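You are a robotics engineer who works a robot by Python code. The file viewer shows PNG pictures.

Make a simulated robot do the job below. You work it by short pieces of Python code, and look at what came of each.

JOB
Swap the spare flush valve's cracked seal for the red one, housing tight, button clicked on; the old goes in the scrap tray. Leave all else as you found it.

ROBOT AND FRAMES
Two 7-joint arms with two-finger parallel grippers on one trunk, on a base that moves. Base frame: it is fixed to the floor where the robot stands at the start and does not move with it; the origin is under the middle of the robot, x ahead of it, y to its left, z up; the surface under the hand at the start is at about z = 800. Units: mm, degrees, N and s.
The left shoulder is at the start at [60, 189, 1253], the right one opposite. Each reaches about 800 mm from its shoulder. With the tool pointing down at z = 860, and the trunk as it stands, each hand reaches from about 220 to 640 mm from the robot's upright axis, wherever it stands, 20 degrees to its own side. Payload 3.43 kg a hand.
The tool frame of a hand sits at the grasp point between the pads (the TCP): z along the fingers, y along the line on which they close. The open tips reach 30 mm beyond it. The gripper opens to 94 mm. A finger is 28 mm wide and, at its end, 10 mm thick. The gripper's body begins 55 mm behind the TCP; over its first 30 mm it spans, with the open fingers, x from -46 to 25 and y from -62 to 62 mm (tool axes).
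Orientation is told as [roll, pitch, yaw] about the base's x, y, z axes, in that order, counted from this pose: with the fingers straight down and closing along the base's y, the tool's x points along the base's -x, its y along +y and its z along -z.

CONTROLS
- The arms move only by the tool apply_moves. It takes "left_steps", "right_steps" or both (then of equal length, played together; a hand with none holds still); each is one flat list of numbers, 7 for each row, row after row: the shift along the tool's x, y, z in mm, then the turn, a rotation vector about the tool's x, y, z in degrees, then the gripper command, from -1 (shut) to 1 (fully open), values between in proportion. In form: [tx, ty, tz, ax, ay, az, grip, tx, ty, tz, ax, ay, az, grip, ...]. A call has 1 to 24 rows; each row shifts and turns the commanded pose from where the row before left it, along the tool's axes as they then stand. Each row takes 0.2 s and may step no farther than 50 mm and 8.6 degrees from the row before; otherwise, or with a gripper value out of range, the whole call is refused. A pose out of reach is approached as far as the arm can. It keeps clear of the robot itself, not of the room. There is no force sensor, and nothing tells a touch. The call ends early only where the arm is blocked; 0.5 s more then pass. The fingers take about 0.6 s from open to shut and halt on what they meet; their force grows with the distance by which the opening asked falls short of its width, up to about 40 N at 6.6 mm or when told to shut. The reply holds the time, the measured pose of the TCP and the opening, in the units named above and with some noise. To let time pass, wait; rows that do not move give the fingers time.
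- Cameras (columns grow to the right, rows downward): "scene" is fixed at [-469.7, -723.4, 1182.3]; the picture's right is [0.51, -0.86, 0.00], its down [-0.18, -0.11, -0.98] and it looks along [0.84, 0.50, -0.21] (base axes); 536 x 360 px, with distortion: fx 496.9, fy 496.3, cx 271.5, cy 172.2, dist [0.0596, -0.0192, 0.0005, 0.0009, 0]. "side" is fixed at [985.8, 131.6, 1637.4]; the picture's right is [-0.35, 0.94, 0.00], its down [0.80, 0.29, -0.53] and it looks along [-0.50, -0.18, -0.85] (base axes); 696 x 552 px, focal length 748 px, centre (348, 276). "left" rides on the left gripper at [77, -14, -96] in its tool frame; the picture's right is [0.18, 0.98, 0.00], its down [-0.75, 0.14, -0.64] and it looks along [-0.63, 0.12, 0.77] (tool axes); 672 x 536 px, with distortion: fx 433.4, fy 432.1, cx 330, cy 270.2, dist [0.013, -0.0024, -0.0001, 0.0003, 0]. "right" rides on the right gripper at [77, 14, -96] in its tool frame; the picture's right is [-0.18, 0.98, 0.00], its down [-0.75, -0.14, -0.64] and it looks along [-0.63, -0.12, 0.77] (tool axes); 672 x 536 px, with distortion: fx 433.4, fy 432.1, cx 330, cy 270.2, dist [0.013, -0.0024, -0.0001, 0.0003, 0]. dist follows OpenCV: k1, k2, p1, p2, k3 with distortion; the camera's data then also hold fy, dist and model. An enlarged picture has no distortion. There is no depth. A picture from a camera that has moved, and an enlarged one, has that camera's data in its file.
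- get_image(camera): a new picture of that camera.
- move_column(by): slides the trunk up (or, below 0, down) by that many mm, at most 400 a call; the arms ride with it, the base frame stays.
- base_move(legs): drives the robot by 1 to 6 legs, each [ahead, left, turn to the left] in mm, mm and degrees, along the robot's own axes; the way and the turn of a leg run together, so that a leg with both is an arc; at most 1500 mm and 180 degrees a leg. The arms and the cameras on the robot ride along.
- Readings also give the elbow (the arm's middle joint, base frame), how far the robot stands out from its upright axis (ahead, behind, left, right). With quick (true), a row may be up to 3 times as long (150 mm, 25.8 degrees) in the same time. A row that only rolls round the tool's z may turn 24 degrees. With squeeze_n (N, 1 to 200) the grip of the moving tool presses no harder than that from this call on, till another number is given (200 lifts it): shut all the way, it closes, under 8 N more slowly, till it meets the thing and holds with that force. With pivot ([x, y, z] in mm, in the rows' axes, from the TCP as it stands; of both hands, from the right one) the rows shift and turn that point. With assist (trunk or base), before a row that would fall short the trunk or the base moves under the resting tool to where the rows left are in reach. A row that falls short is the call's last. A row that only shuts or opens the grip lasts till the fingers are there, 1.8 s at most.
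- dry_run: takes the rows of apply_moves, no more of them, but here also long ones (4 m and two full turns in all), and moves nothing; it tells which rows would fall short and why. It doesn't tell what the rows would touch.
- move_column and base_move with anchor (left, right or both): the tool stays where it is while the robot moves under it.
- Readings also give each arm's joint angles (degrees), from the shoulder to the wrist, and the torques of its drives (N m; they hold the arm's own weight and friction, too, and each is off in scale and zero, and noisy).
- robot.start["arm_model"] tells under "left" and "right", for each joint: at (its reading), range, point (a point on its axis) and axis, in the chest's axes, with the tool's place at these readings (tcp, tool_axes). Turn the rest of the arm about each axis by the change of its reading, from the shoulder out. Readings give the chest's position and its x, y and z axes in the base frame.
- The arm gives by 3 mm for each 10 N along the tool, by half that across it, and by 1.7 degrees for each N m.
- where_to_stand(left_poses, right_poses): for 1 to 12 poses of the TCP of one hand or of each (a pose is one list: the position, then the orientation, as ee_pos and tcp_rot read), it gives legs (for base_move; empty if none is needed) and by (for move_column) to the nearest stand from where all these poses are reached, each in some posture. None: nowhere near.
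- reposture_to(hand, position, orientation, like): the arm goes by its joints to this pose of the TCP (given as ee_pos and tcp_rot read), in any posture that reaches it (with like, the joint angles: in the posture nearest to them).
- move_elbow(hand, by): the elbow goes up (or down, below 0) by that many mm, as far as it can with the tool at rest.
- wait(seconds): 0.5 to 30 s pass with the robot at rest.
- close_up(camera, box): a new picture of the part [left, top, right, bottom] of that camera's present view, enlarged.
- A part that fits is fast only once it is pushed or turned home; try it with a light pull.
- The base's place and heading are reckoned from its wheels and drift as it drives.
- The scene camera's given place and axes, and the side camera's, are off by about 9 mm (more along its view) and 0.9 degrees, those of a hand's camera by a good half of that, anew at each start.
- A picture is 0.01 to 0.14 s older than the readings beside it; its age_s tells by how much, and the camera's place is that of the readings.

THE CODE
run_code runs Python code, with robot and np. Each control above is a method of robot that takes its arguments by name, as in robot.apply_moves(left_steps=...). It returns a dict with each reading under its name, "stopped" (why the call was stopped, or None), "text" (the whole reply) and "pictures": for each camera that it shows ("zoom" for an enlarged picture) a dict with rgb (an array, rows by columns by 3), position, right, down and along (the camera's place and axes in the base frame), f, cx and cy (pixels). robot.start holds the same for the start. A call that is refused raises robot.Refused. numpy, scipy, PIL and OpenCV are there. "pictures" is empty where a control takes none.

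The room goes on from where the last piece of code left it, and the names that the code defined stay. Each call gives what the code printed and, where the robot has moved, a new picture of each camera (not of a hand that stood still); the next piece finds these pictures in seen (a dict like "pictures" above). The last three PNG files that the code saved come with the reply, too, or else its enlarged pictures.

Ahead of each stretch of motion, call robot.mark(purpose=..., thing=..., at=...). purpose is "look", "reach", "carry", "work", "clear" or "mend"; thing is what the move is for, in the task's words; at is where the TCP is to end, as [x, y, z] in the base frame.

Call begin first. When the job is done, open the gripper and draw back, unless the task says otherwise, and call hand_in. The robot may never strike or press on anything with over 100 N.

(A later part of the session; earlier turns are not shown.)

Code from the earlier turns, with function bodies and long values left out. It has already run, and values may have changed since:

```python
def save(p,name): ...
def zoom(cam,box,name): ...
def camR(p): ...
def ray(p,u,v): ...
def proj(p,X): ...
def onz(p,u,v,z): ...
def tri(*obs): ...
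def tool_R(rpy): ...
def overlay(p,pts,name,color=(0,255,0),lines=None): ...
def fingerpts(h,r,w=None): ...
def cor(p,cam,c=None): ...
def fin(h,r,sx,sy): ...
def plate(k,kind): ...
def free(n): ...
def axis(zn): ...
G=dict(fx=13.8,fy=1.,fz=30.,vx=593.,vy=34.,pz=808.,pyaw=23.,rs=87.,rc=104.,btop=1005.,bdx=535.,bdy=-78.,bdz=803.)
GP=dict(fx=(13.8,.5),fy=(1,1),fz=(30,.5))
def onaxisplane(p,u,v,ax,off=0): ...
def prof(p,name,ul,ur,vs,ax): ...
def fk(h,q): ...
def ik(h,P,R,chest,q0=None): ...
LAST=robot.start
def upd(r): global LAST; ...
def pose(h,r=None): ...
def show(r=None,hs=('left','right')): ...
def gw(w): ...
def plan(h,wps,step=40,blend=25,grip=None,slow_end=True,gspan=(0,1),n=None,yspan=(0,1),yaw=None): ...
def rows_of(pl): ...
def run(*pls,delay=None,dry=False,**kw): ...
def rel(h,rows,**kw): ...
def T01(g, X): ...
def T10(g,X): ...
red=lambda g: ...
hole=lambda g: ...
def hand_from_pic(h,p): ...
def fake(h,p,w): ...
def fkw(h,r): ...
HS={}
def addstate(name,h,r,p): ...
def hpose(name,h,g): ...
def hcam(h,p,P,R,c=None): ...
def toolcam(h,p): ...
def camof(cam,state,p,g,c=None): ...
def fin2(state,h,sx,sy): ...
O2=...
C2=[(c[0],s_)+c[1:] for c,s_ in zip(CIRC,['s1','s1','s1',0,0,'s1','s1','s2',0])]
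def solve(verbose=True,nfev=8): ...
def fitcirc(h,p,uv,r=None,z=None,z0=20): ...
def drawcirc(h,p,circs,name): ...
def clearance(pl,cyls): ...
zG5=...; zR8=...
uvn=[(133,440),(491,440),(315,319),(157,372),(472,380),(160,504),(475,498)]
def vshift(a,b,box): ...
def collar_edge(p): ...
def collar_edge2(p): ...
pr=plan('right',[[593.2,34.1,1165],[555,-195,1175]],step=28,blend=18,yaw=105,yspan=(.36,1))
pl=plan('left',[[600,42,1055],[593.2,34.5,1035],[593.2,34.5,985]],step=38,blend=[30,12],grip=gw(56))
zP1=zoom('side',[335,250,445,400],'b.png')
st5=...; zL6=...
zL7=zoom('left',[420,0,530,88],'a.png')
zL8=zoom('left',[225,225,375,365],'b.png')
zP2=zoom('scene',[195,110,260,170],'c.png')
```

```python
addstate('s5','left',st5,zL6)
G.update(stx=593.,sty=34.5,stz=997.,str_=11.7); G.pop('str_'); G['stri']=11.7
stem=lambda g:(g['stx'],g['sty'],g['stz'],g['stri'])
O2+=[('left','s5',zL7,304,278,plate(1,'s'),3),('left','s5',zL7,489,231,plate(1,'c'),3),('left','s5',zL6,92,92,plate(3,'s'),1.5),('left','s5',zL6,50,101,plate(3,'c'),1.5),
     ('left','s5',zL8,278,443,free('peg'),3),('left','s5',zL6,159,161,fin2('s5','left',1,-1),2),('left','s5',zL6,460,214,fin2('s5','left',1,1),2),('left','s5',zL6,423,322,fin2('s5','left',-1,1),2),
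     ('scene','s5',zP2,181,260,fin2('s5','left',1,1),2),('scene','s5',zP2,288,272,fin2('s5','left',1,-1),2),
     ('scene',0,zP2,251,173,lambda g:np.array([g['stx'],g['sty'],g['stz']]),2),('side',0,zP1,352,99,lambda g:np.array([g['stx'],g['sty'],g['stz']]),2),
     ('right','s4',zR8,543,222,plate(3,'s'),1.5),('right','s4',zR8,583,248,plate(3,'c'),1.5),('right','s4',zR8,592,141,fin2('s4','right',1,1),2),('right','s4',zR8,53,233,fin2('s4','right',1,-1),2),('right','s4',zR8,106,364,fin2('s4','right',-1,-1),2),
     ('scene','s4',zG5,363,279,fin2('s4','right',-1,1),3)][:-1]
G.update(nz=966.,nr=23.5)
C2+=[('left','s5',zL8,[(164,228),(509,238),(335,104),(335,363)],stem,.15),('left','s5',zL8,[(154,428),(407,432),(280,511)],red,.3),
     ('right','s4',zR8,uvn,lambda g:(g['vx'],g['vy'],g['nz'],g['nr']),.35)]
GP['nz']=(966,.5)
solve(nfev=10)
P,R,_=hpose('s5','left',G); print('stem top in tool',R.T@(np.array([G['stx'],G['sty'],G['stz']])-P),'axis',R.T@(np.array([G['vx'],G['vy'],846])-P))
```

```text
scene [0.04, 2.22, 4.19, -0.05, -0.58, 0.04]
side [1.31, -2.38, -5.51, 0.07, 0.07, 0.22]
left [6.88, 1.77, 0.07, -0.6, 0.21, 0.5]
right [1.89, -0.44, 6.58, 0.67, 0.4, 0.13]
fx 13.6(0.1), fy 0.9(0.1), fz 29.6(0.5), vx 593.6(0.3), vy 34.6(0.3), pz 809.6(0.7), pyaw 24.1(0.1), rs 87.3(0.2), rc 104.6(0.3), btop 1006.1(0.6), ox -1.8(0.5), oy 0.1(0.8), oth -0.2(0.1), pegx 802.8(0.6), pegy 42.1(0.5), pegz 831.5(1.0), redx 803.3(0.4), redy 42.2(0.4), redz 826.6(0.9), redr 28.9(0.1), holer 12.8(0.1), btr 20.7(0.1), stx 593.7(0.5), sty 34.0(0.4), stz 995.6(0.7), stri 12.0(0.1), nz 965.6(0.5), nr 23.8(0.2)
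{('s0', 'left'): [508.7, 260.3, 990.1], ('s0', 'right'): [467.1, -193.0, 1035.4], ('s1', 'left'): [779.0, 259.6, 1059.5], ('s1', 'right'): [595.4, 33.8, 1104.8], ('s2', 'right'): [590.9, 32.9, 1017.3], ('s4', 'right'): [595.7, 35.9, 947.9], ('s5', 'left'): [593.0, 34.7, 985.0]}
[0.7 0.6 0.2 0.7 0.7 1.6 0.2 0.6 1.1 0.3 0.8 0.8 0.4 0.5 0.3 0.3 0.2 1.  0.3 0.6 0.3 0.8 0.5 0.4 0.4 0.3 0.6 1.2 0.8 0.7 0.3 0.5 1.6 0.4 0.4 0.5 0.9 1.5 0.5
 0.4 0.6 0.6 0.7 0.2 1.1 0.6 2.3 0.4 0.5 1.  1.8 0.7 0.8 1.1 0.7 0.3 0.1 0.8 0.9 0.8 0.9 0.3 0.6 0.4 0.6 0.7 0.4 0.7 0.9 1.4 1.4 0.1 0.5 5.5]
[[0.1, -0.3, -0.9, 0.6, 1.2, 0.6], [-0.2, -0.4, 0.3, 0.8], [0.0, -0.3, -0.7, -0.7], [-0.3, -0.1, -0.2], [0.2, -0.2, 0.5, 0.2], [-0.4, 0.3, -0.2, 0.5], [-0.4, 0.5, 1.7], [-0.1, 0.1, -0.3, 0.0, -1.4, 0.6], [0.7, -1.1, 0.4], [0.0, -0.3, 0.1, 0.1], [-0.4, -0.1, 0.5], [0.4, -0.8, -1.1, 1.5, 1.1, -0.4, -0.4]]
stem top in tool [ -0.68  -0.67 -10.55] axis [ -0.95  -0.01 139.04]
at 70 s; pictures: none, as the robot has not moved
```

```python
rel('left',[[-0.5,-0.4,0,0,0,0,-1]][:0]+[[-0.5,-0.4,0,0,0,0,gw(44)],[0,0,0,0,0,0,-1]]); show(hs=['left']); stP=LAST
zP3=zoom('left',[180,20,450,350],'a.png')
robot.mark(purpose='carry',thing='blue piston',at=[593.5,34.4,1060])
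rel('left',[[0,0,-d,0,0,0,-1] for d in(4,8,12,15,15,13,8)]); show(hs=['left'])
zP4=zoom('scene',[185,140,275,222],'b.png'); zP5=zoom('left',[180,20,450,350],'c.png')
```

```text
left [592.4, 33.7, 986.2] [-0.1, 0.1, 0.2] w 31.0 q [-29.9, 40.9, 29.7, 108.0, -0.2, 1.4, 30.5] tq [0.27, -13.03, -5.78, -1.01, 0.09, 0.38, 0.06]
left [592.0, 35.2, 1062.2] [0.0, 0.2, 0.2] w 31.0 q [-29.9, 28.0, 26.0, 115.6, 0.1, 10.5, 30.2] tq [-0.15, -12.34, -7.02, -1.75, 0.0, 0.21, 0.02]
at 73 s; pictures: scene, left, side, a.png, b.png, c.png
```

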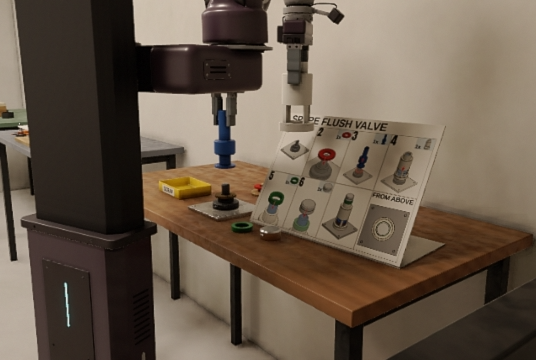

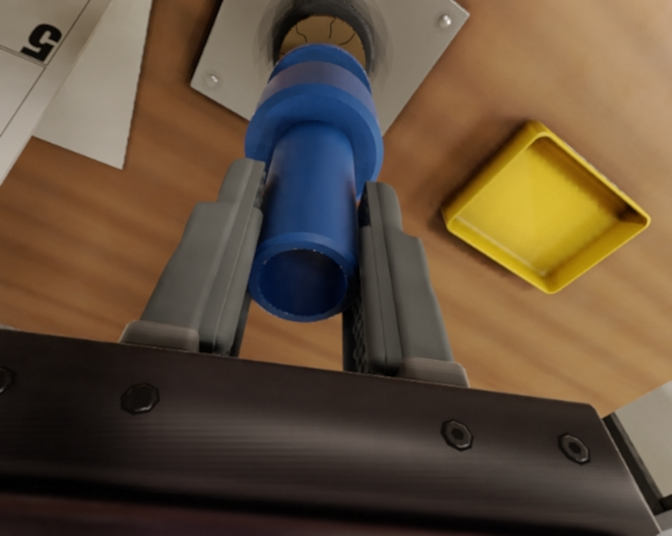

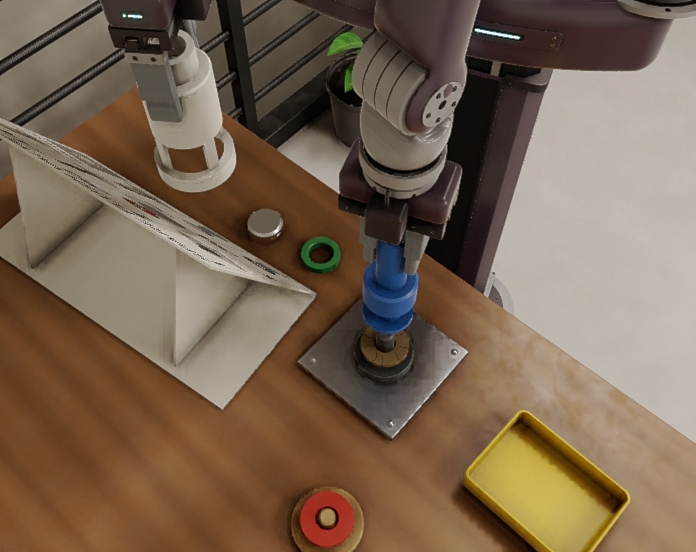

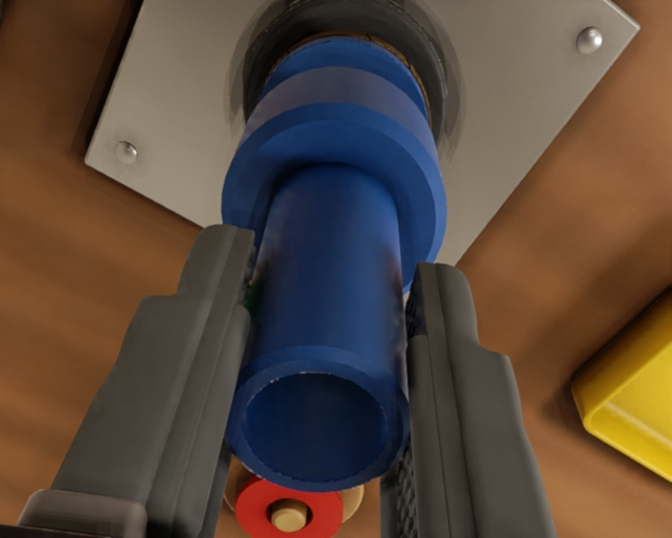

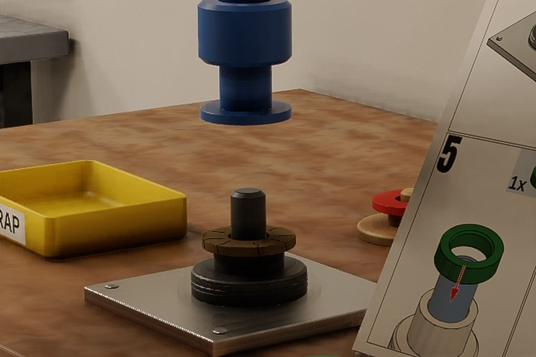

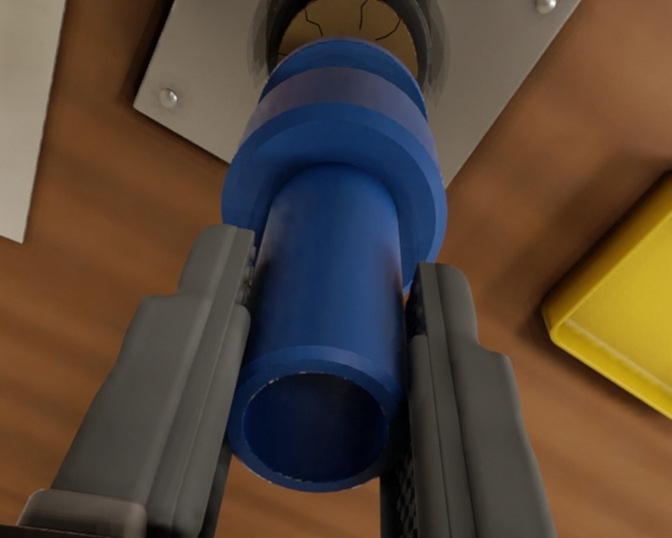

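```python
c4=cor(zP4,'scene'); V=np.array([G['vx'],G['vy']])
prof(c4,'post',231,266,[193,198,228],V); prof(c4,'old',202,296,[246,256],V); prof(c4,'boss',191,308,[285,305],V); prof(c4,'flange',200,291,[125],V)
C_=np.array([549.,200.])
pl=plan('left',[[C_[0],C_[1],1030],[C_[0],C_[1],938.5]],step=32,blend=50)
t=robot.dry_run(left_steps=[float(x) for r in rows_of(pl) for x in r])['text']; print(t)
if 'every row' in t:
    robot.mark(purpose='carry',thing='blue piston',at=[C_[0],C_[1],938.5])
    run(pl); show(hs=['left'])
    zP6=zoom('left',[180,20,450,350],'a.png'); z=zoom('scene',[140,130,230,215],'b.png')
    zP7=zoom('side',[340,300,430,390],'c.png')
```

```text
post D 21.4 off 0.3 z front [np.float64(875.9), np.float64(872.8), np.float64(853.9)]
old D 57.9 off 0.1 z front [np.float64(847.3), np.float64(841.0)]
boss D 72.3 off 0.0 z front [np.float64(824.9), np.float64(812.3)]
flange D 55.4 off -0.8 z front [np.float64(921.7)]
every row is in reach
left [551.2, 198.4, 938.5] [0.1, -0.2, 0.2] w 31.0 q [2.8, 44.1, 41.9, 111.6, 0.3, -17.9, -2.8] tq [0.6, -9.77, -4.41, 0.29, -0.24, 0.4, 0.15]
at 76 s; pictures: scene, left, side, a.png, b.png, c.png
```

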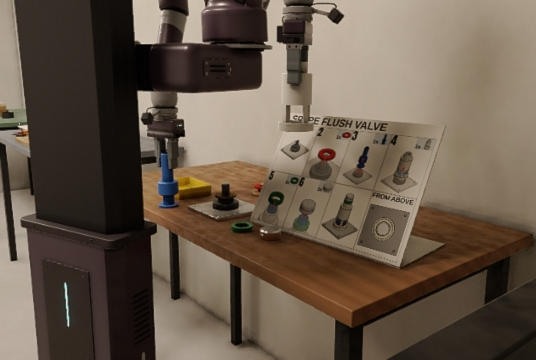

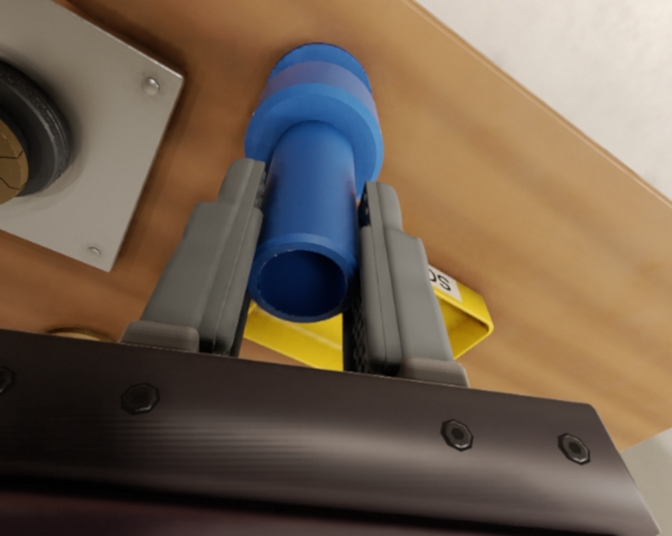

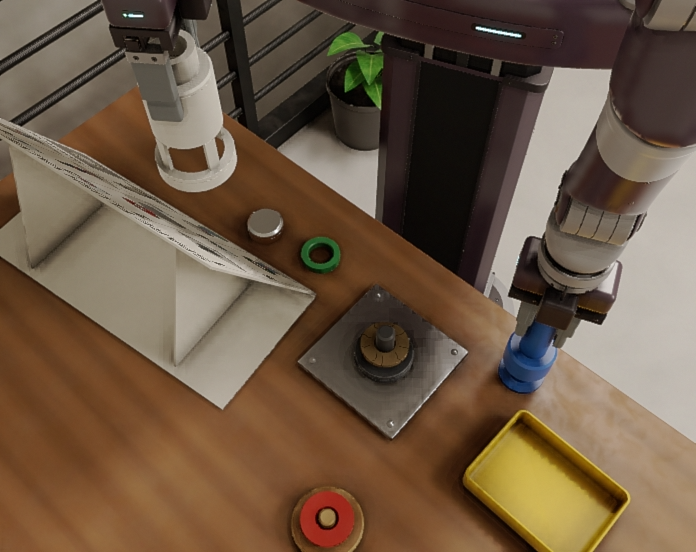

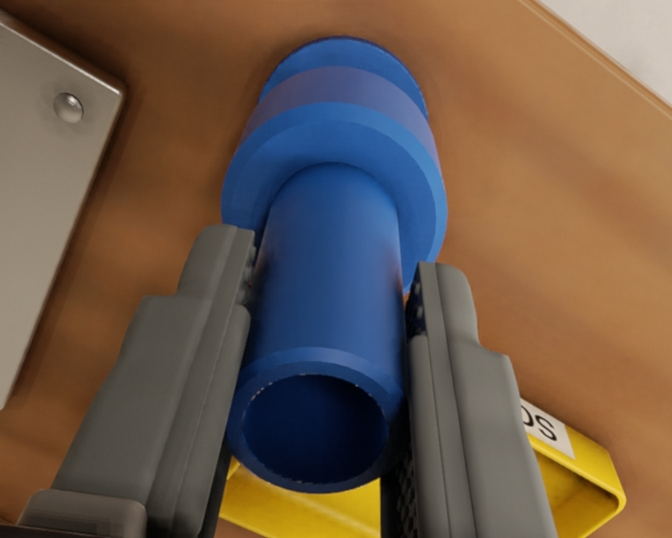

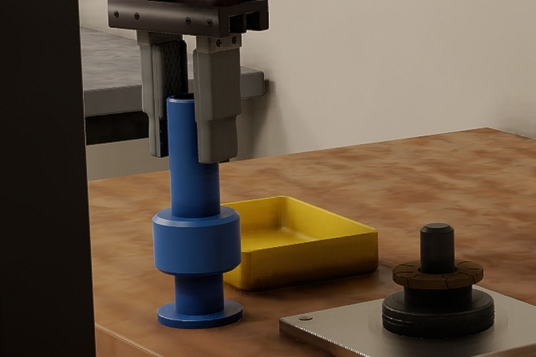

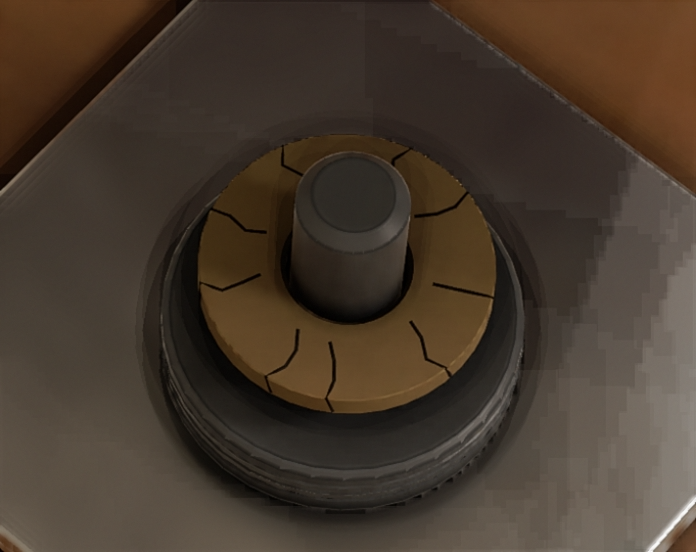

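```python
robot.mark(purpose='clear',thing='blue piston',at=[551,198,938.5])
rel('left',[[0,0,0,0,0,0,gw(58)]]); show(hs=['left']); stC=LAST
zC1=zoom('left',[180,20,450,350],'a.png')
pl=plan('left',[[551,198,1005],[593.6,34.6,975],[593.6,34.6,868.5]],step=36,blend=[18,45],grip=gw(78),gspan=(.1,.6))
cl=clearance(pl,[(551,198,16,950),(551,198,29,870),(593.6,34.6,11,877),(593.6,34.6,29,847.3)]); print(cl)
if min(cl)>=8:
    robot.mark(purpose='reach',thing='cracked seal',at=[593.6,34.6,868.5])
    run(pl); show(hs=['left']); st6=LAST
    zL9=zoom('left',[170,80,470,330],'b.png'); zP8=zoom('scene',[190,165,265,220],'c.png')
```

```text
left [550.8, 198.0, 936.5] [0.1, -0.1, 0.2] w 57.9 q [2.8, 44.6, 42.0, 111.2, 0.3, -18.1, -2.8] tq [0.6, -11.99, -5.0, 0.4, 0.05, 0.05, 0.1]
[13, 13, 15, 15, 14, 34, 61, 47, 29, 11, 10]
left [592.8, 34.7, 870.6] [-0.2, -0.1, 0.0] w 77.8 q [-29.8, 60.8, 35.3, 88.7, -0.7, -5.2, 30.7] tq [1.09, -14.99, -5.82, -0.47, -0.03, -0.05, 0.13]
at 79 s; pictures: scene, left, side, a.png, b.png, c.png
```

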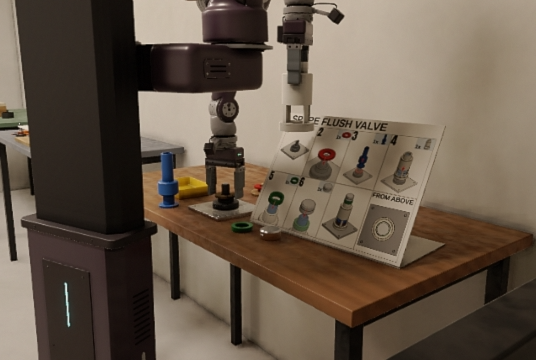

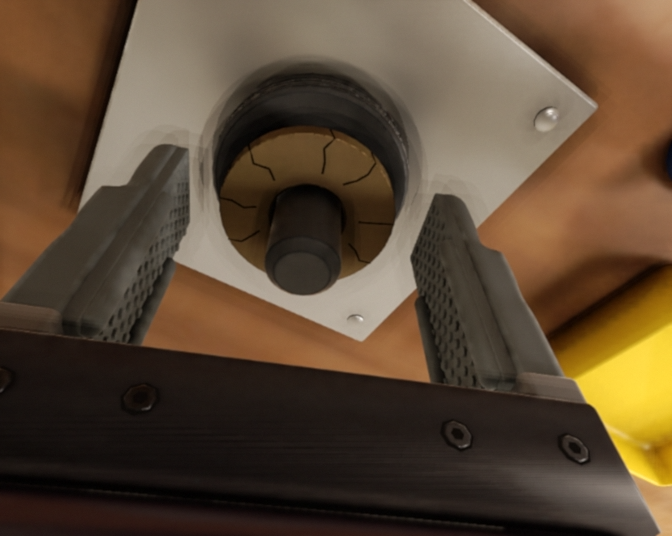

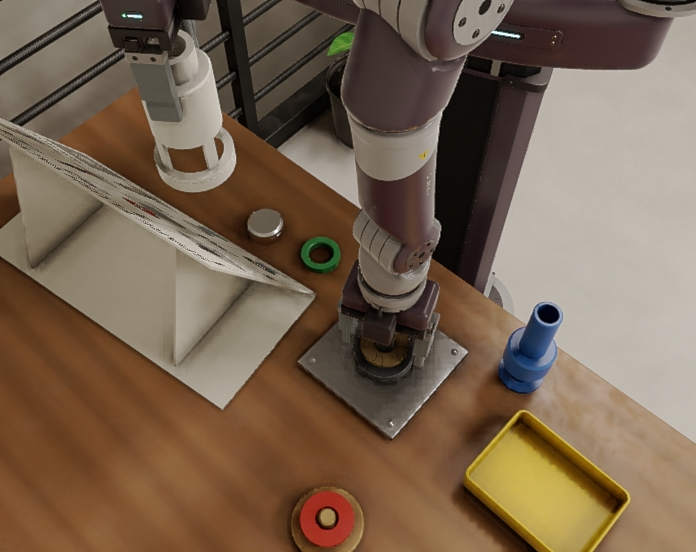

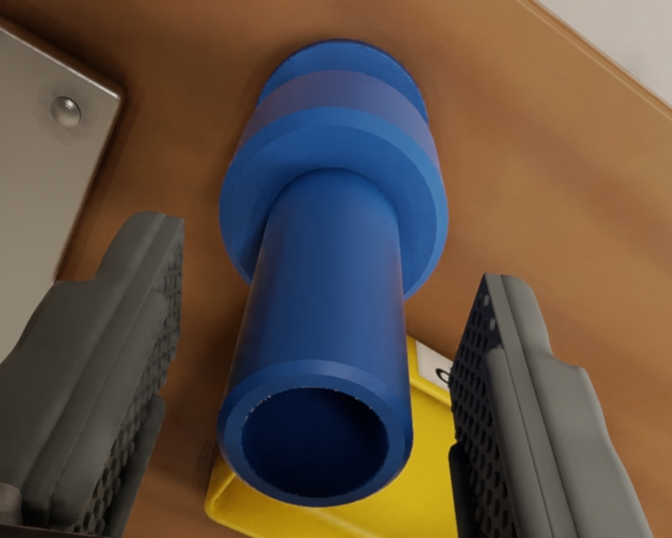

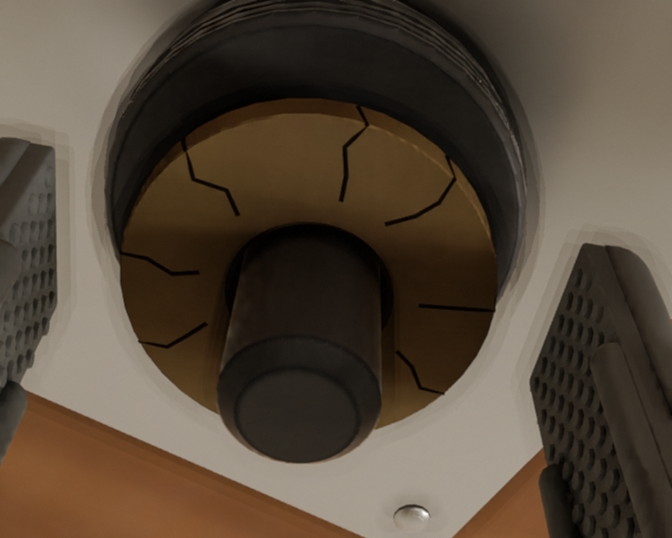

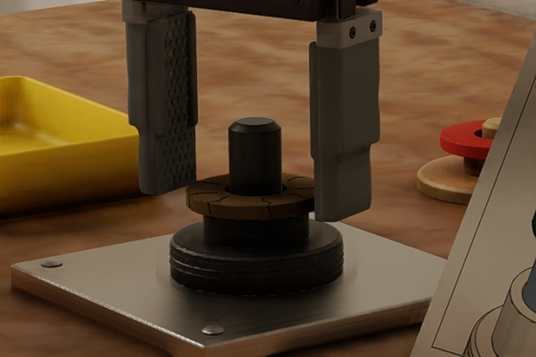

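```python
print(addstate('s6','left',st6,zL9))
uvs=[(120,275),(497,290),(310,113),(142,347),(445,394),(183,150),(454,178),(218,412)]
a=fitcirc('left',zL9,uvs,r=29); a=fitcirc('left',zL9,uvs,z=23)
uvp=[(236,412),(359,420),(300,369),(298,462)]
b=fitcirc('left',zL9,uvp,z=-7)
drawcirc('left',zL9,[a,b,[b[0],b[1],-4,10.9],[b[0],b[1],23,10.9],[a[0],a[1],23,12.8]],'a.png')
P,R,_=HS['s6','left']; print(P+R@a[:3],P+R@b[:3])
```

```text
[592.75  33.84 870.04]
tool xyz,r [-1.23 -0.21 25.3  29.  ] res [ 0.04 -0.11  0.06  0.15  0.35  0.08 -0.21 -0.37]
tool xyz,r [ 0.24 -0.34 23.   28.45] res [ 0.04 -0.11  0.06  0.15  0.35  0.08 -0.2  -0.36]
tool xyz,r [ 1.23 -0.65 -7.    7.71] res [ 0.05  0.05 -0.05 -0.05]
[592.54  33.4  847.04] [591.51  33.22 877.04]
at 79 s; pictures: a.png
```

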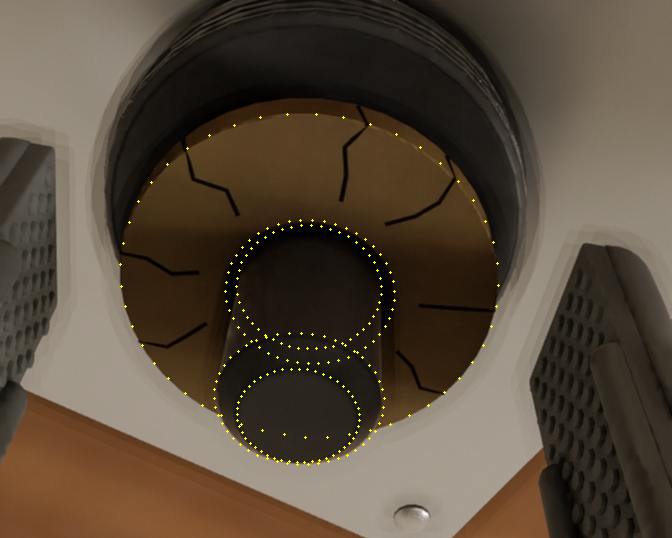

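```python
rel('left',[[-0.4,-0.3,3.5,0,0,0,gw(68)],[0,0,0,0,0,0,-1]],squeeze_n=20); show(hs=['left']); stO=LAST
zO1=zoom('left',[170,80,470,330],'a.png')
P,_=pose('left')
pl=plan('left',[[P[0],P[1],935],[697,256,935],[697,256,835.5]],step=30,blend=[20,45])
cl=clearance(pl,[(551,198,16,950),(551,198,29,870)]); print(cl,[np.round(p[0]).tolist() for p in pl['poses']])
if 55<LAST['left_grip_width']<60 and min(cl)>10:
    robot.mark(purpose='carry',thing='cracked seal',at=[697,256,835.5])
    run(pl); show(hs=['left'])
    z=zoom('scene',[150,150,230,210],'b.png')
```

```text
left [592.6, 34.3, 867.0] [0.0, 0.1, -0.4] w 56.2 q [-29.9, 61.7, 35.0, 87.8, -0.6, -4.5, 30.4] tq [-0.57, -13.49, -5.74, -0.53, 0.07, 0.22, 0.13]
[87, 87, 84, 67, 59, 58, 57, 55, 55, 53, 39, 29, 29, 29] [[593.0, 34.0, 885.0], [593.0, 34.0, 915.0], [600.0, 50.0, 935.0], [613.0, 77.0, 935.0], [625.0, 104.0, 935.0], [638.0, 131.0, 935.0], [651.0, 158.0, 935.0], [663.0, 185.0, 935.0], [676.0, 212.0, 935.0], [689.0, 238.0, 930.0], [696.0, 254.0, 907.0], [697.0, 256.0, 877.0], [697.0, 256.0, 847.0], [697.0, 256.0, 836.0]]
left [697.7, 256.2, 832.1] [0.2, -0.1, 0.1] w 56.2 q [10.6, 76.1, 22.3, 74.3, -0.4, 7.2, -10.0] tq [0.51, -16.49, -6.83, -1.81, 0.08, 0.15, 0.09]
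at 84 s; pictures: scene, left, side, a.png, b.png
```

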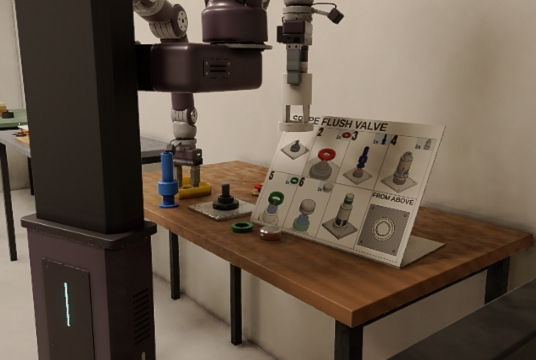

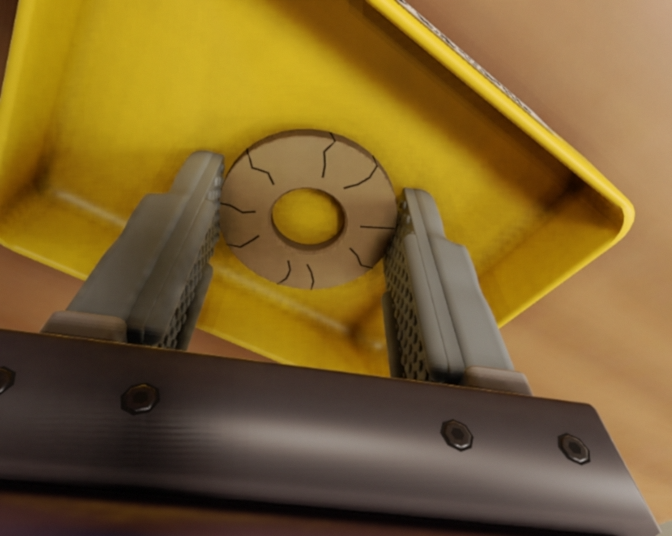

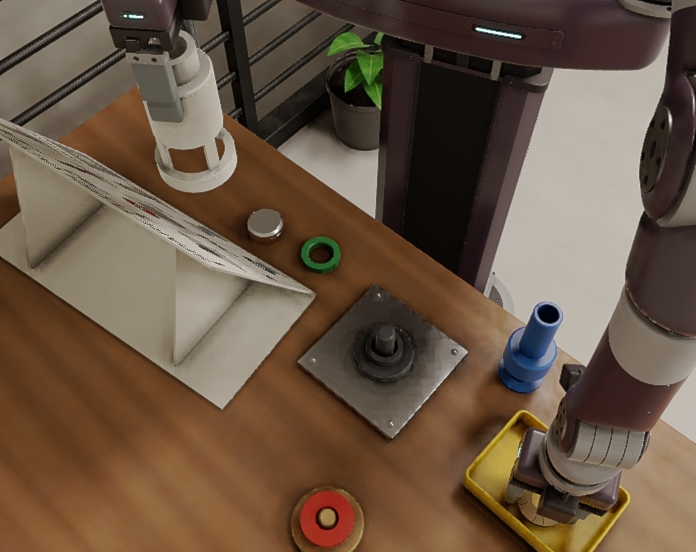

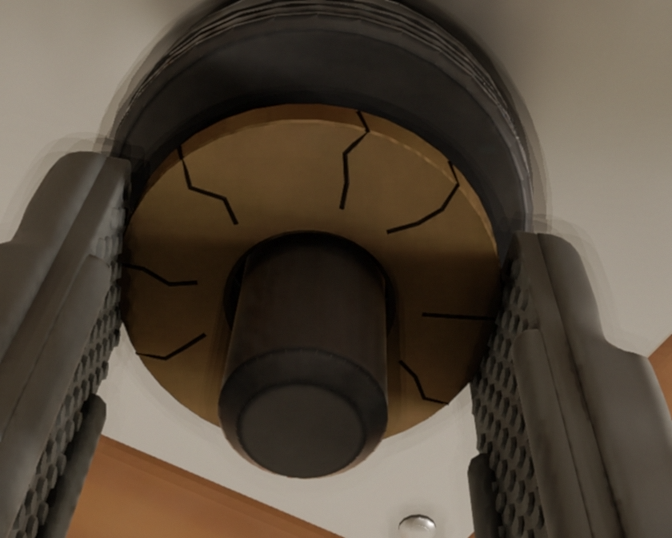

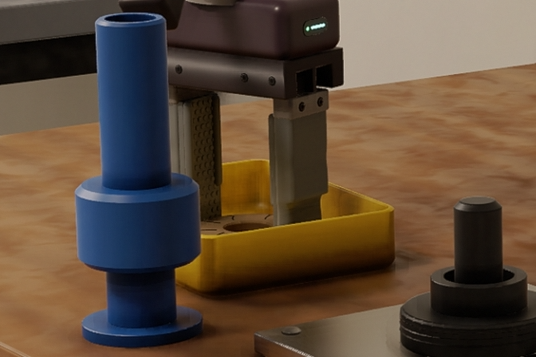

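```python
zO2=zoom('left',[170,80,470,330],'a.png')
robot.mark(purpose='clear',thing='cracked seal',at=[697,256,833])
rel('left',[[0,0,0,0,0,0,gw(72)]]); show(hs=['left'])
pl=plan('left',[[698,254,895],[803.3,42.2,900],[803.3,42.2,848]],step=34,blend=[25,25],grip=gw(78),gspan=(.2,.7))
t=robot.dry_run(left_steps=[float(x) for r in rows_of(pl) for x in r])['text']; print(t,[np.round(p[0]).tolist() for p in pl['poses']])
if 'every row' in t:
    robot.mark(purpose='reach',thing='red seal',at=[803.3,42.2,848])
    run(pl); show(hs=['left']); st7=LAST
    zL10=zoom('left',[170,80,470,330],'b.png'); z=zoom('scene',[205,165,285,215],'c.png')
```

```text
left [697.2, 256.7, 832.1] [0.1, 0.0, 0.2] w 72.1 q [10.7, 76.1, 22.3, 74.3, -0.3, 7.2, -10.2] tq [0.46, -16.93, -7.12, -1.13, 0.01, 0.12, 0.08]
every row is in reach [[697.0, 256.0, 852.0], [699.0, 252.0, 885.0], [712.0, 225.0, 896.0], [727.0, 195.0, 896.0], [742.0, 165.0, 897.0], [757.0, 136.0, 898.0], [772.0, 106.0, 899.0], [787.0, 76.0, 899.0], [801.0, 48.0, 893.0], [803.0, 42.0, 861.0], [803.0, 42.0, 848.0]]
left [803.8, 40.8, 851.1] [0.1, -0.1, 0.2] w 77.0 q [-16.9, 92.8, 6.0, 45.5, 0.0, 35.6, 17.2] tq [0.45, -18.33, -8.49, -3.39, 0.08, 0.24, 0.01]
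at 88 s; pictures: scene, left, side, a.png, b.png, c.png
```

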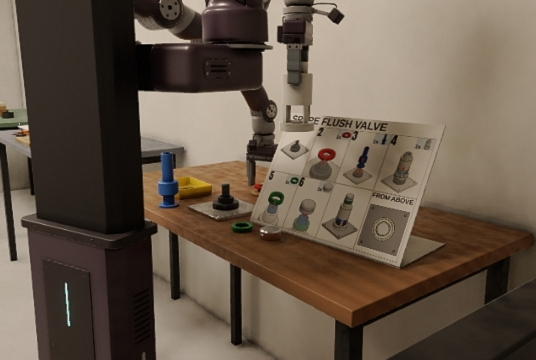

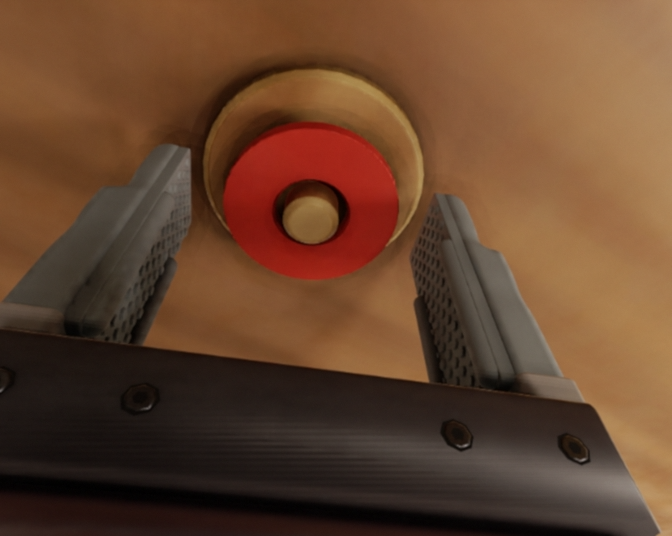

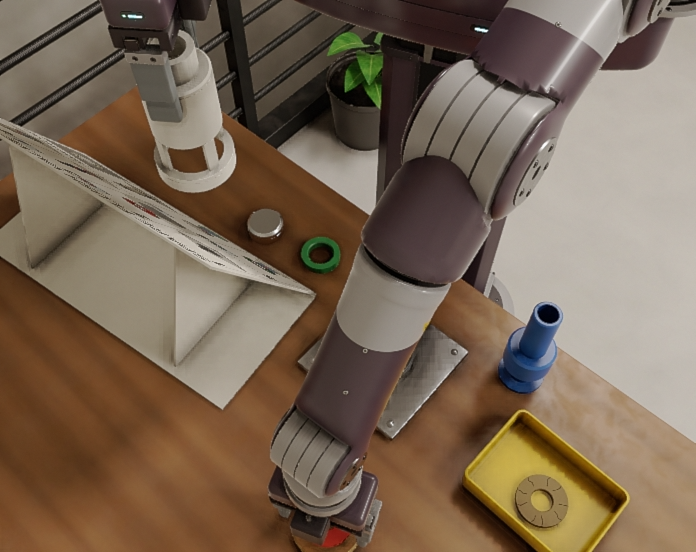

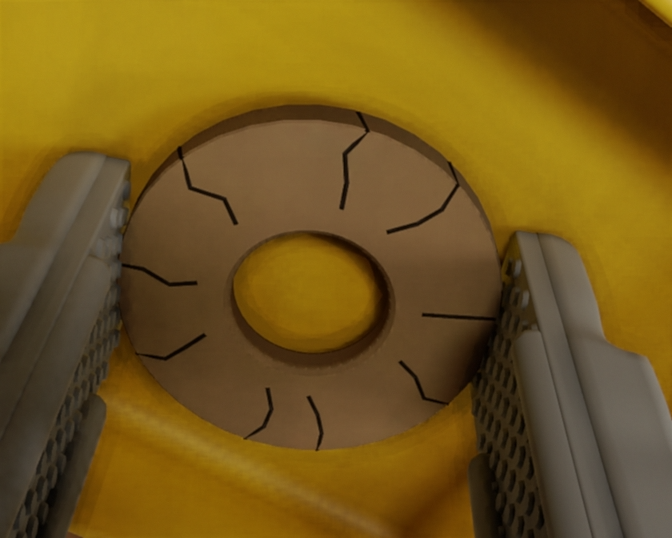

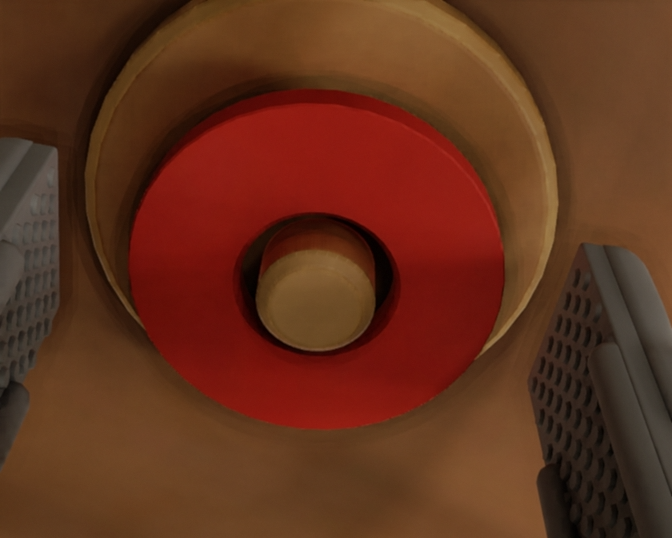

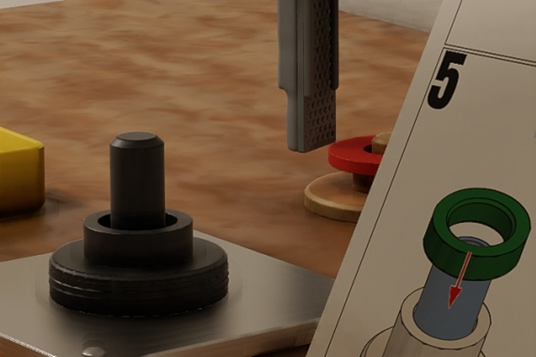

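```python
old=fitcirc('left',zO2,[(122,285),(500,300),(310,119),(310,450),(140,356),(447,403),(181,157),(457,185),(245,439)],r=28.6)
new=fitcirc('left',zL10,[(129,262),(504,275),(315,103),(315,430),(180,376),(450,383),(190,141),(455,160)],r=28.6)
drawcirc('left',zL10,[new],'a.png')
```

```text
tool xyz,r [ 0.09 -0.08 20.31 28.6 ] res [-0.69 -0.31  0.38  0.28 -0.12 -0.17  0.29 -0.06  0.37]
tool xyz,r [ 0.94  0.5  24.62 28.6 ] res [-0.28 -0.06  0.1   0.24  0.07 -0.19  0.08  0.05]
at 88 s; pictures: a.png
```

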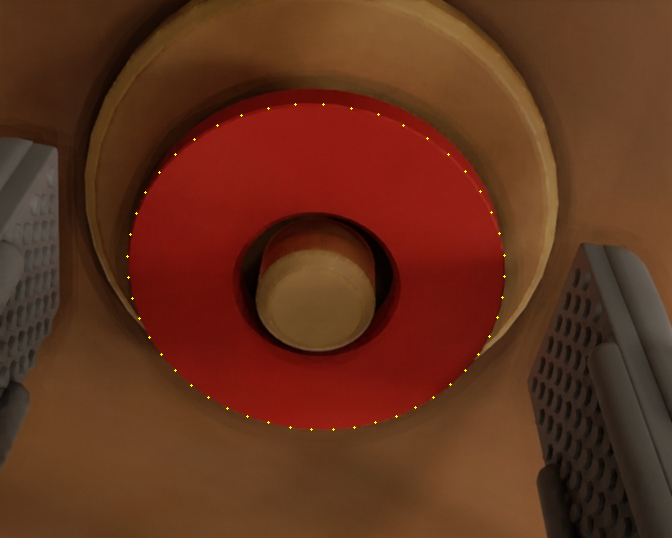

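```python
rel('left',[[0.9,0.5,4.3,0,0,0,gw(68)],[0,0,0,0,0,0,-1]]); show(hs=['left'])
zN1=zoom('left',[170,80,470,330],'a.png')
P,_=pose('left')
if 55<LAST['left_grip_width']<60:
    robot.mark(purpose='carry',thing='red seal',at=[592.8,34.3,867])
    run(plan('left',[[P[0],P[1],890],[760,40,930],[592.8,34.3,932],[592.8,34.3,911]],step=30,blend=[20,20,12])); show(hs=['left']); st8=LAST
    zN2=zoom('left',[170,80,470,330],'b.png'); zN3=zoom('scene',[195,160,260,210],'c.png')
```

```text
left [802.6, 41.9, 847.5] [0.0, -0.3, 0.1] w 56.5 q [-16.8, 93.3, 6.1, 45.2, -0.1, 35.0, 17.2] tq [-0.12, -19.23, -7.93, -3.2, -0.09, 0.09, 0.0]
left [591.6, 35.8, 910.0] [-0.2, 0.1, -0.3] w 56.5 q [-29.5, 43.6, 52.0, 83.3, 7.6, 1.1, 21.7] tq [0.84, -13.16, -6.47, -1.3, -0.02, 0.13, 0.13]
at 92 s; pictures: scene, left, side, a.png, b.png, c.png
```

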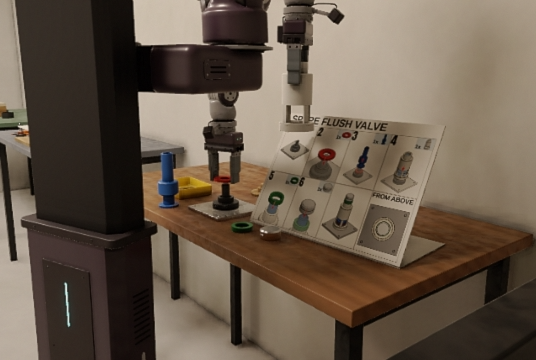

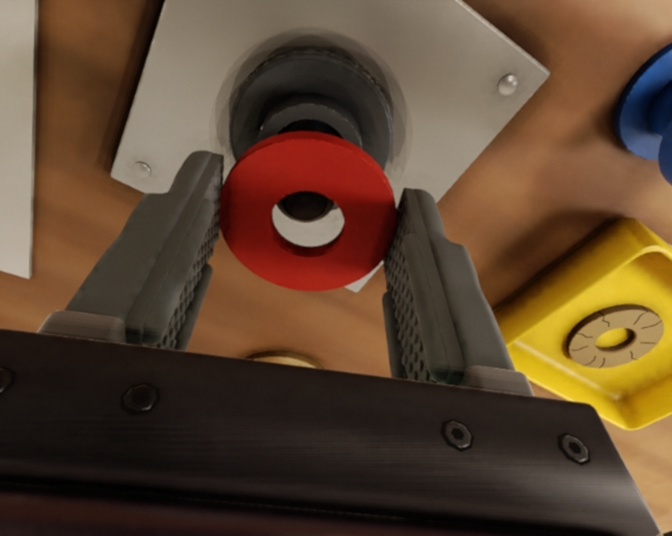

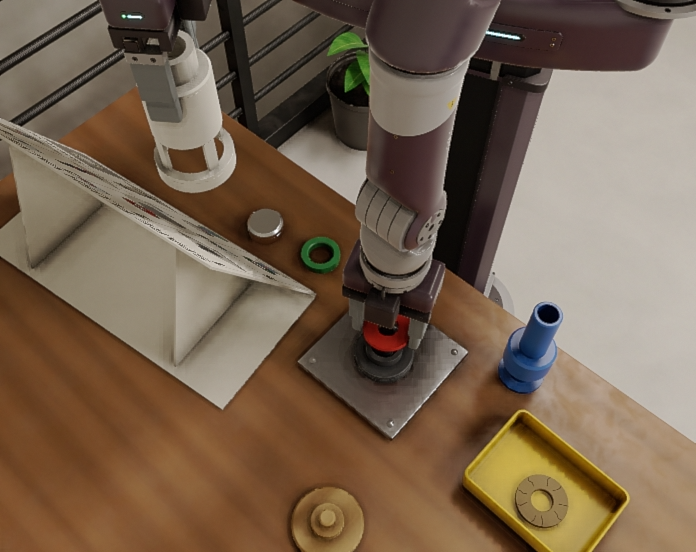

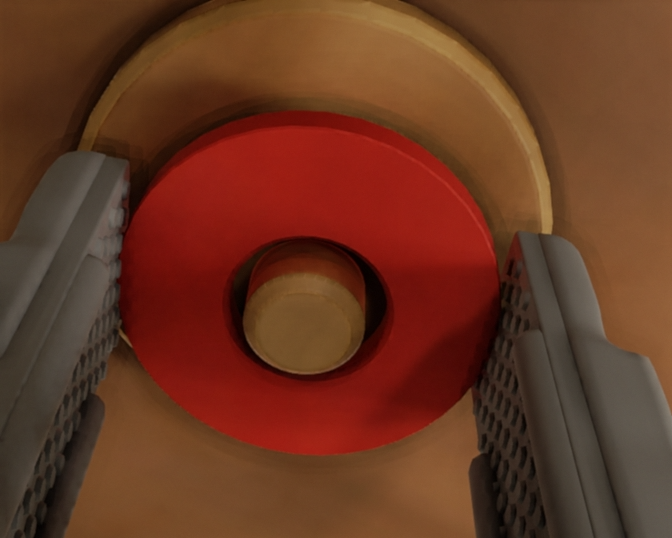

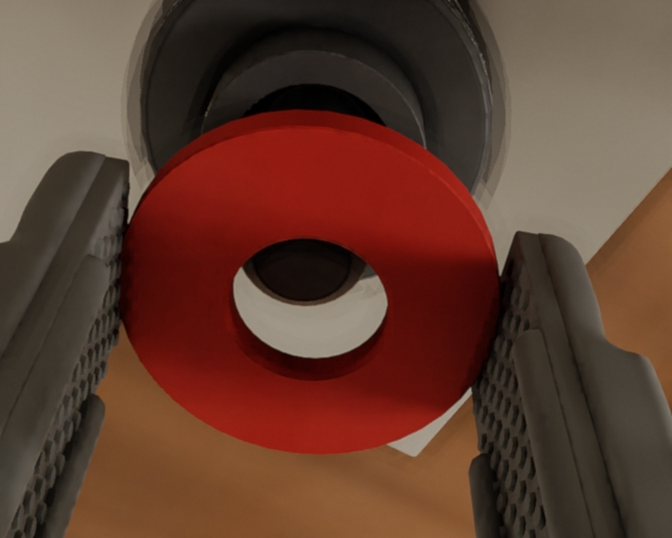

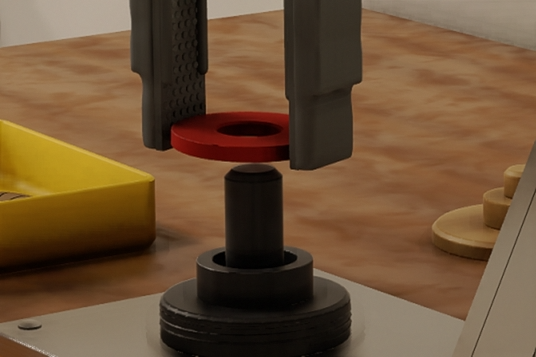

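```python
print(addstate('s8','left',st8,zN2))
new=fitcirc('left',zN2,[(120,290),(499,303),(310,125),(310,453),(180,403),(440,413),(185,160),(450,180)],r=28.6)
pt=fitcirc('left',zN2,[(253,258),(351,263),(301,301),(268,287),(336,290)],z=33)
pt2=fitcirc('left',zN2,[(253,258),(351,263),(301,301),(268,287),(336,290)],z=34.5)
drawcirc('left',zN2,[new,pt,[new[0],new[1],new[2],12.7],[pt[0],pt[1],69,22]],'a.png')
```

```text
[591.91  35.48 910.04]
tool xyz,r [-0.45  0.07 20.29 28.6 ] res [-0.26 -0.46  0.14  0.39 -0.2   0.08  0.16  0.13]
tool xyz,r [ 0.39 -2.04 33.    7.83] res [ 0.03 -0.    0.05 -0.06 -0.02]
tool xyz,r [-0.49 -1.98 34.5   7.92] res [ 0.03 -0.    0.06 -0.06 -0.02]
at 92 s; pictures: a.png
```

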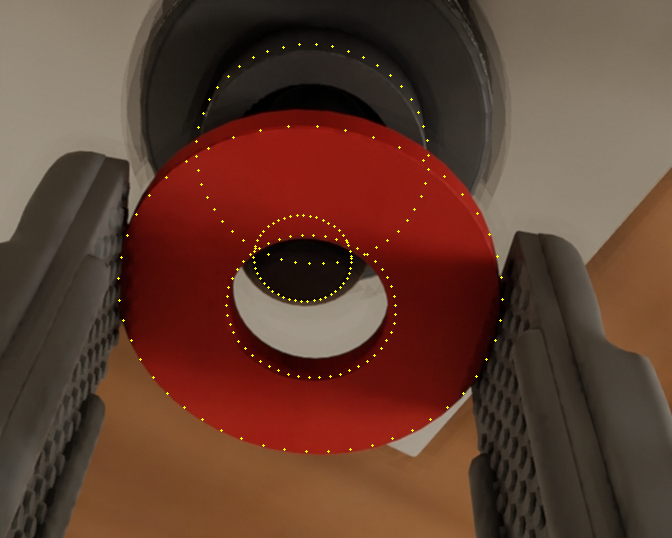

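```python
rel('left',[[-0.3,-1.9,2,0,0,0,-1],[0,0,4,0,0,0,-1],[0,0,6,0,0,0,-1],[0,0,9,0,0,0,-1],[0,0,10,0,0,0,-1],[0,0,7,0,0,0,-1],[0,0,3.5,0,0,0,-1],[0,0,1.5,0,0,0,-1]]); show(hs=['left'])
zN4=zoom('left',[170,80,470,330],'b.png'); zN5=zoom('scene',[200,175,255,212],'c.png')
```

```text
left [593.1, 32.9, 868.2] [-0.2, 0.0, -0.3] w 56.5 q [-30.0, 51.5, 54.2, 73.6, 8.4, 0.6, 21.4] tq [0.24, -14.25, -6.08, -1.14, 0.07, 0.08, -0.11]
at 94 s; pictures: scene, left, side, b.png, c.png
```

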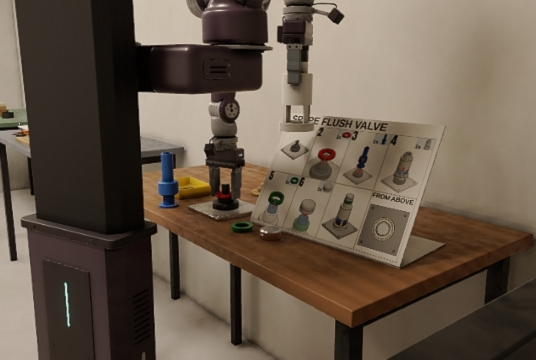

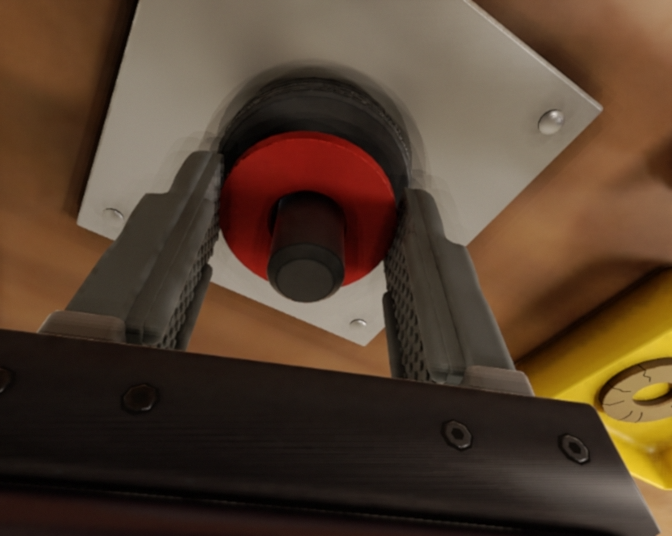

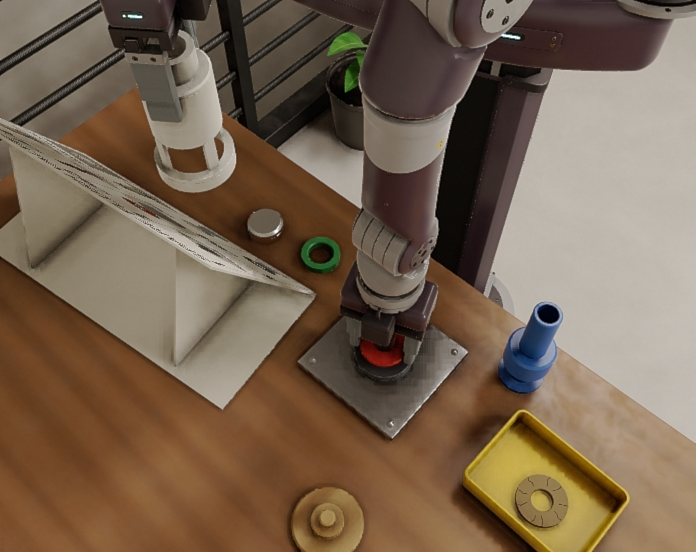

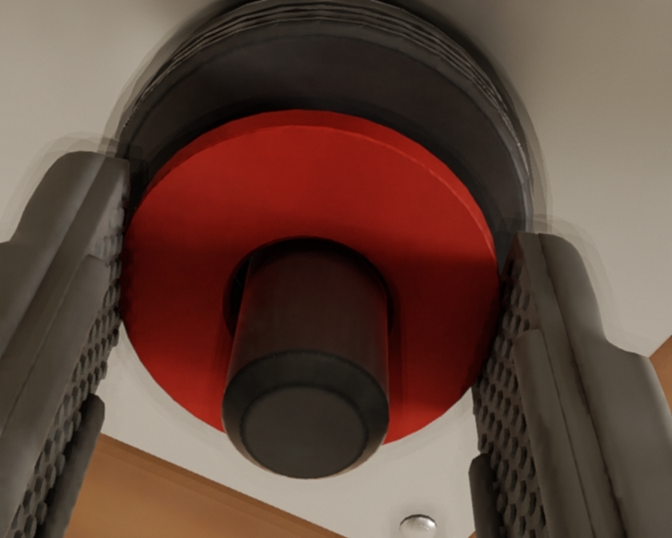

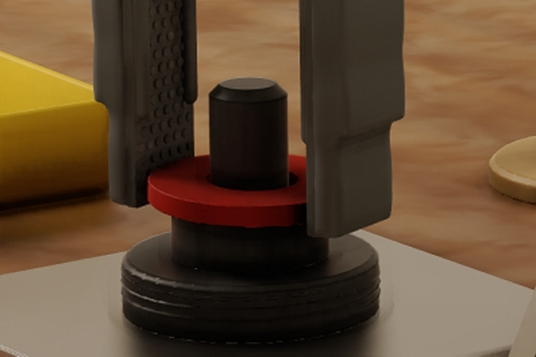

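```python
robot.mark(purpose='clear',thing='red seal',at=[593,33.5,868])
rel('left',[[0,0,0.5,0,0,0,gw(74)]]); show(hs=['left'])
zN6=zoom('left',[170,80,470,330],'a.png')
pl=plan('left',[[593,34,935],[575,105,1005],[551,198,1012],[551,198,938.5]],step=34,blend=[25,35,18],grip=gw(58),gspan=(.3,.7))
cl=clearance(pl,[(551,198,16,950),(551,198,29,870),(593.6,34.6,11,877)]); print(cl)
if min(cl)>=8:
    robot.mark(purpose='reach',thing='blue piston',at=[551,198,938.5])
    run(pl); show(hs=['left']); st9=LAST
    zC2=zoom('left',[180,20,450,350],'b.png'); zN7=zoom('side',[340,300,430,390],'c.png')
```

```text
left [593.2, 33.6, 868.0] [-0.2, 0.1, -0.3] w 73.7 q [-29.9, 51.8, 54.0, 73.6, 8.3, 0.7, 21.4] tq [0.09, -14.33, -6.16, -0.91, 0.06, 0.03, 0.04]
[25, 25, 31, 50, 46, 30, 27, 29, 14, 13, 13]
left [550.2, 197.2, 937.3] [0.1, 0.0, 0.3] w 58.1 q [2.7, 28.3, 65.1, 96.0, -0.1, -9.4, -2.1] tq [-0.01, -10.48, -5.85, -0.16, 0.02, 0.06, 0.06]
at 98 s; pictures: scene, left, side, a.png, b.png, c.png
```

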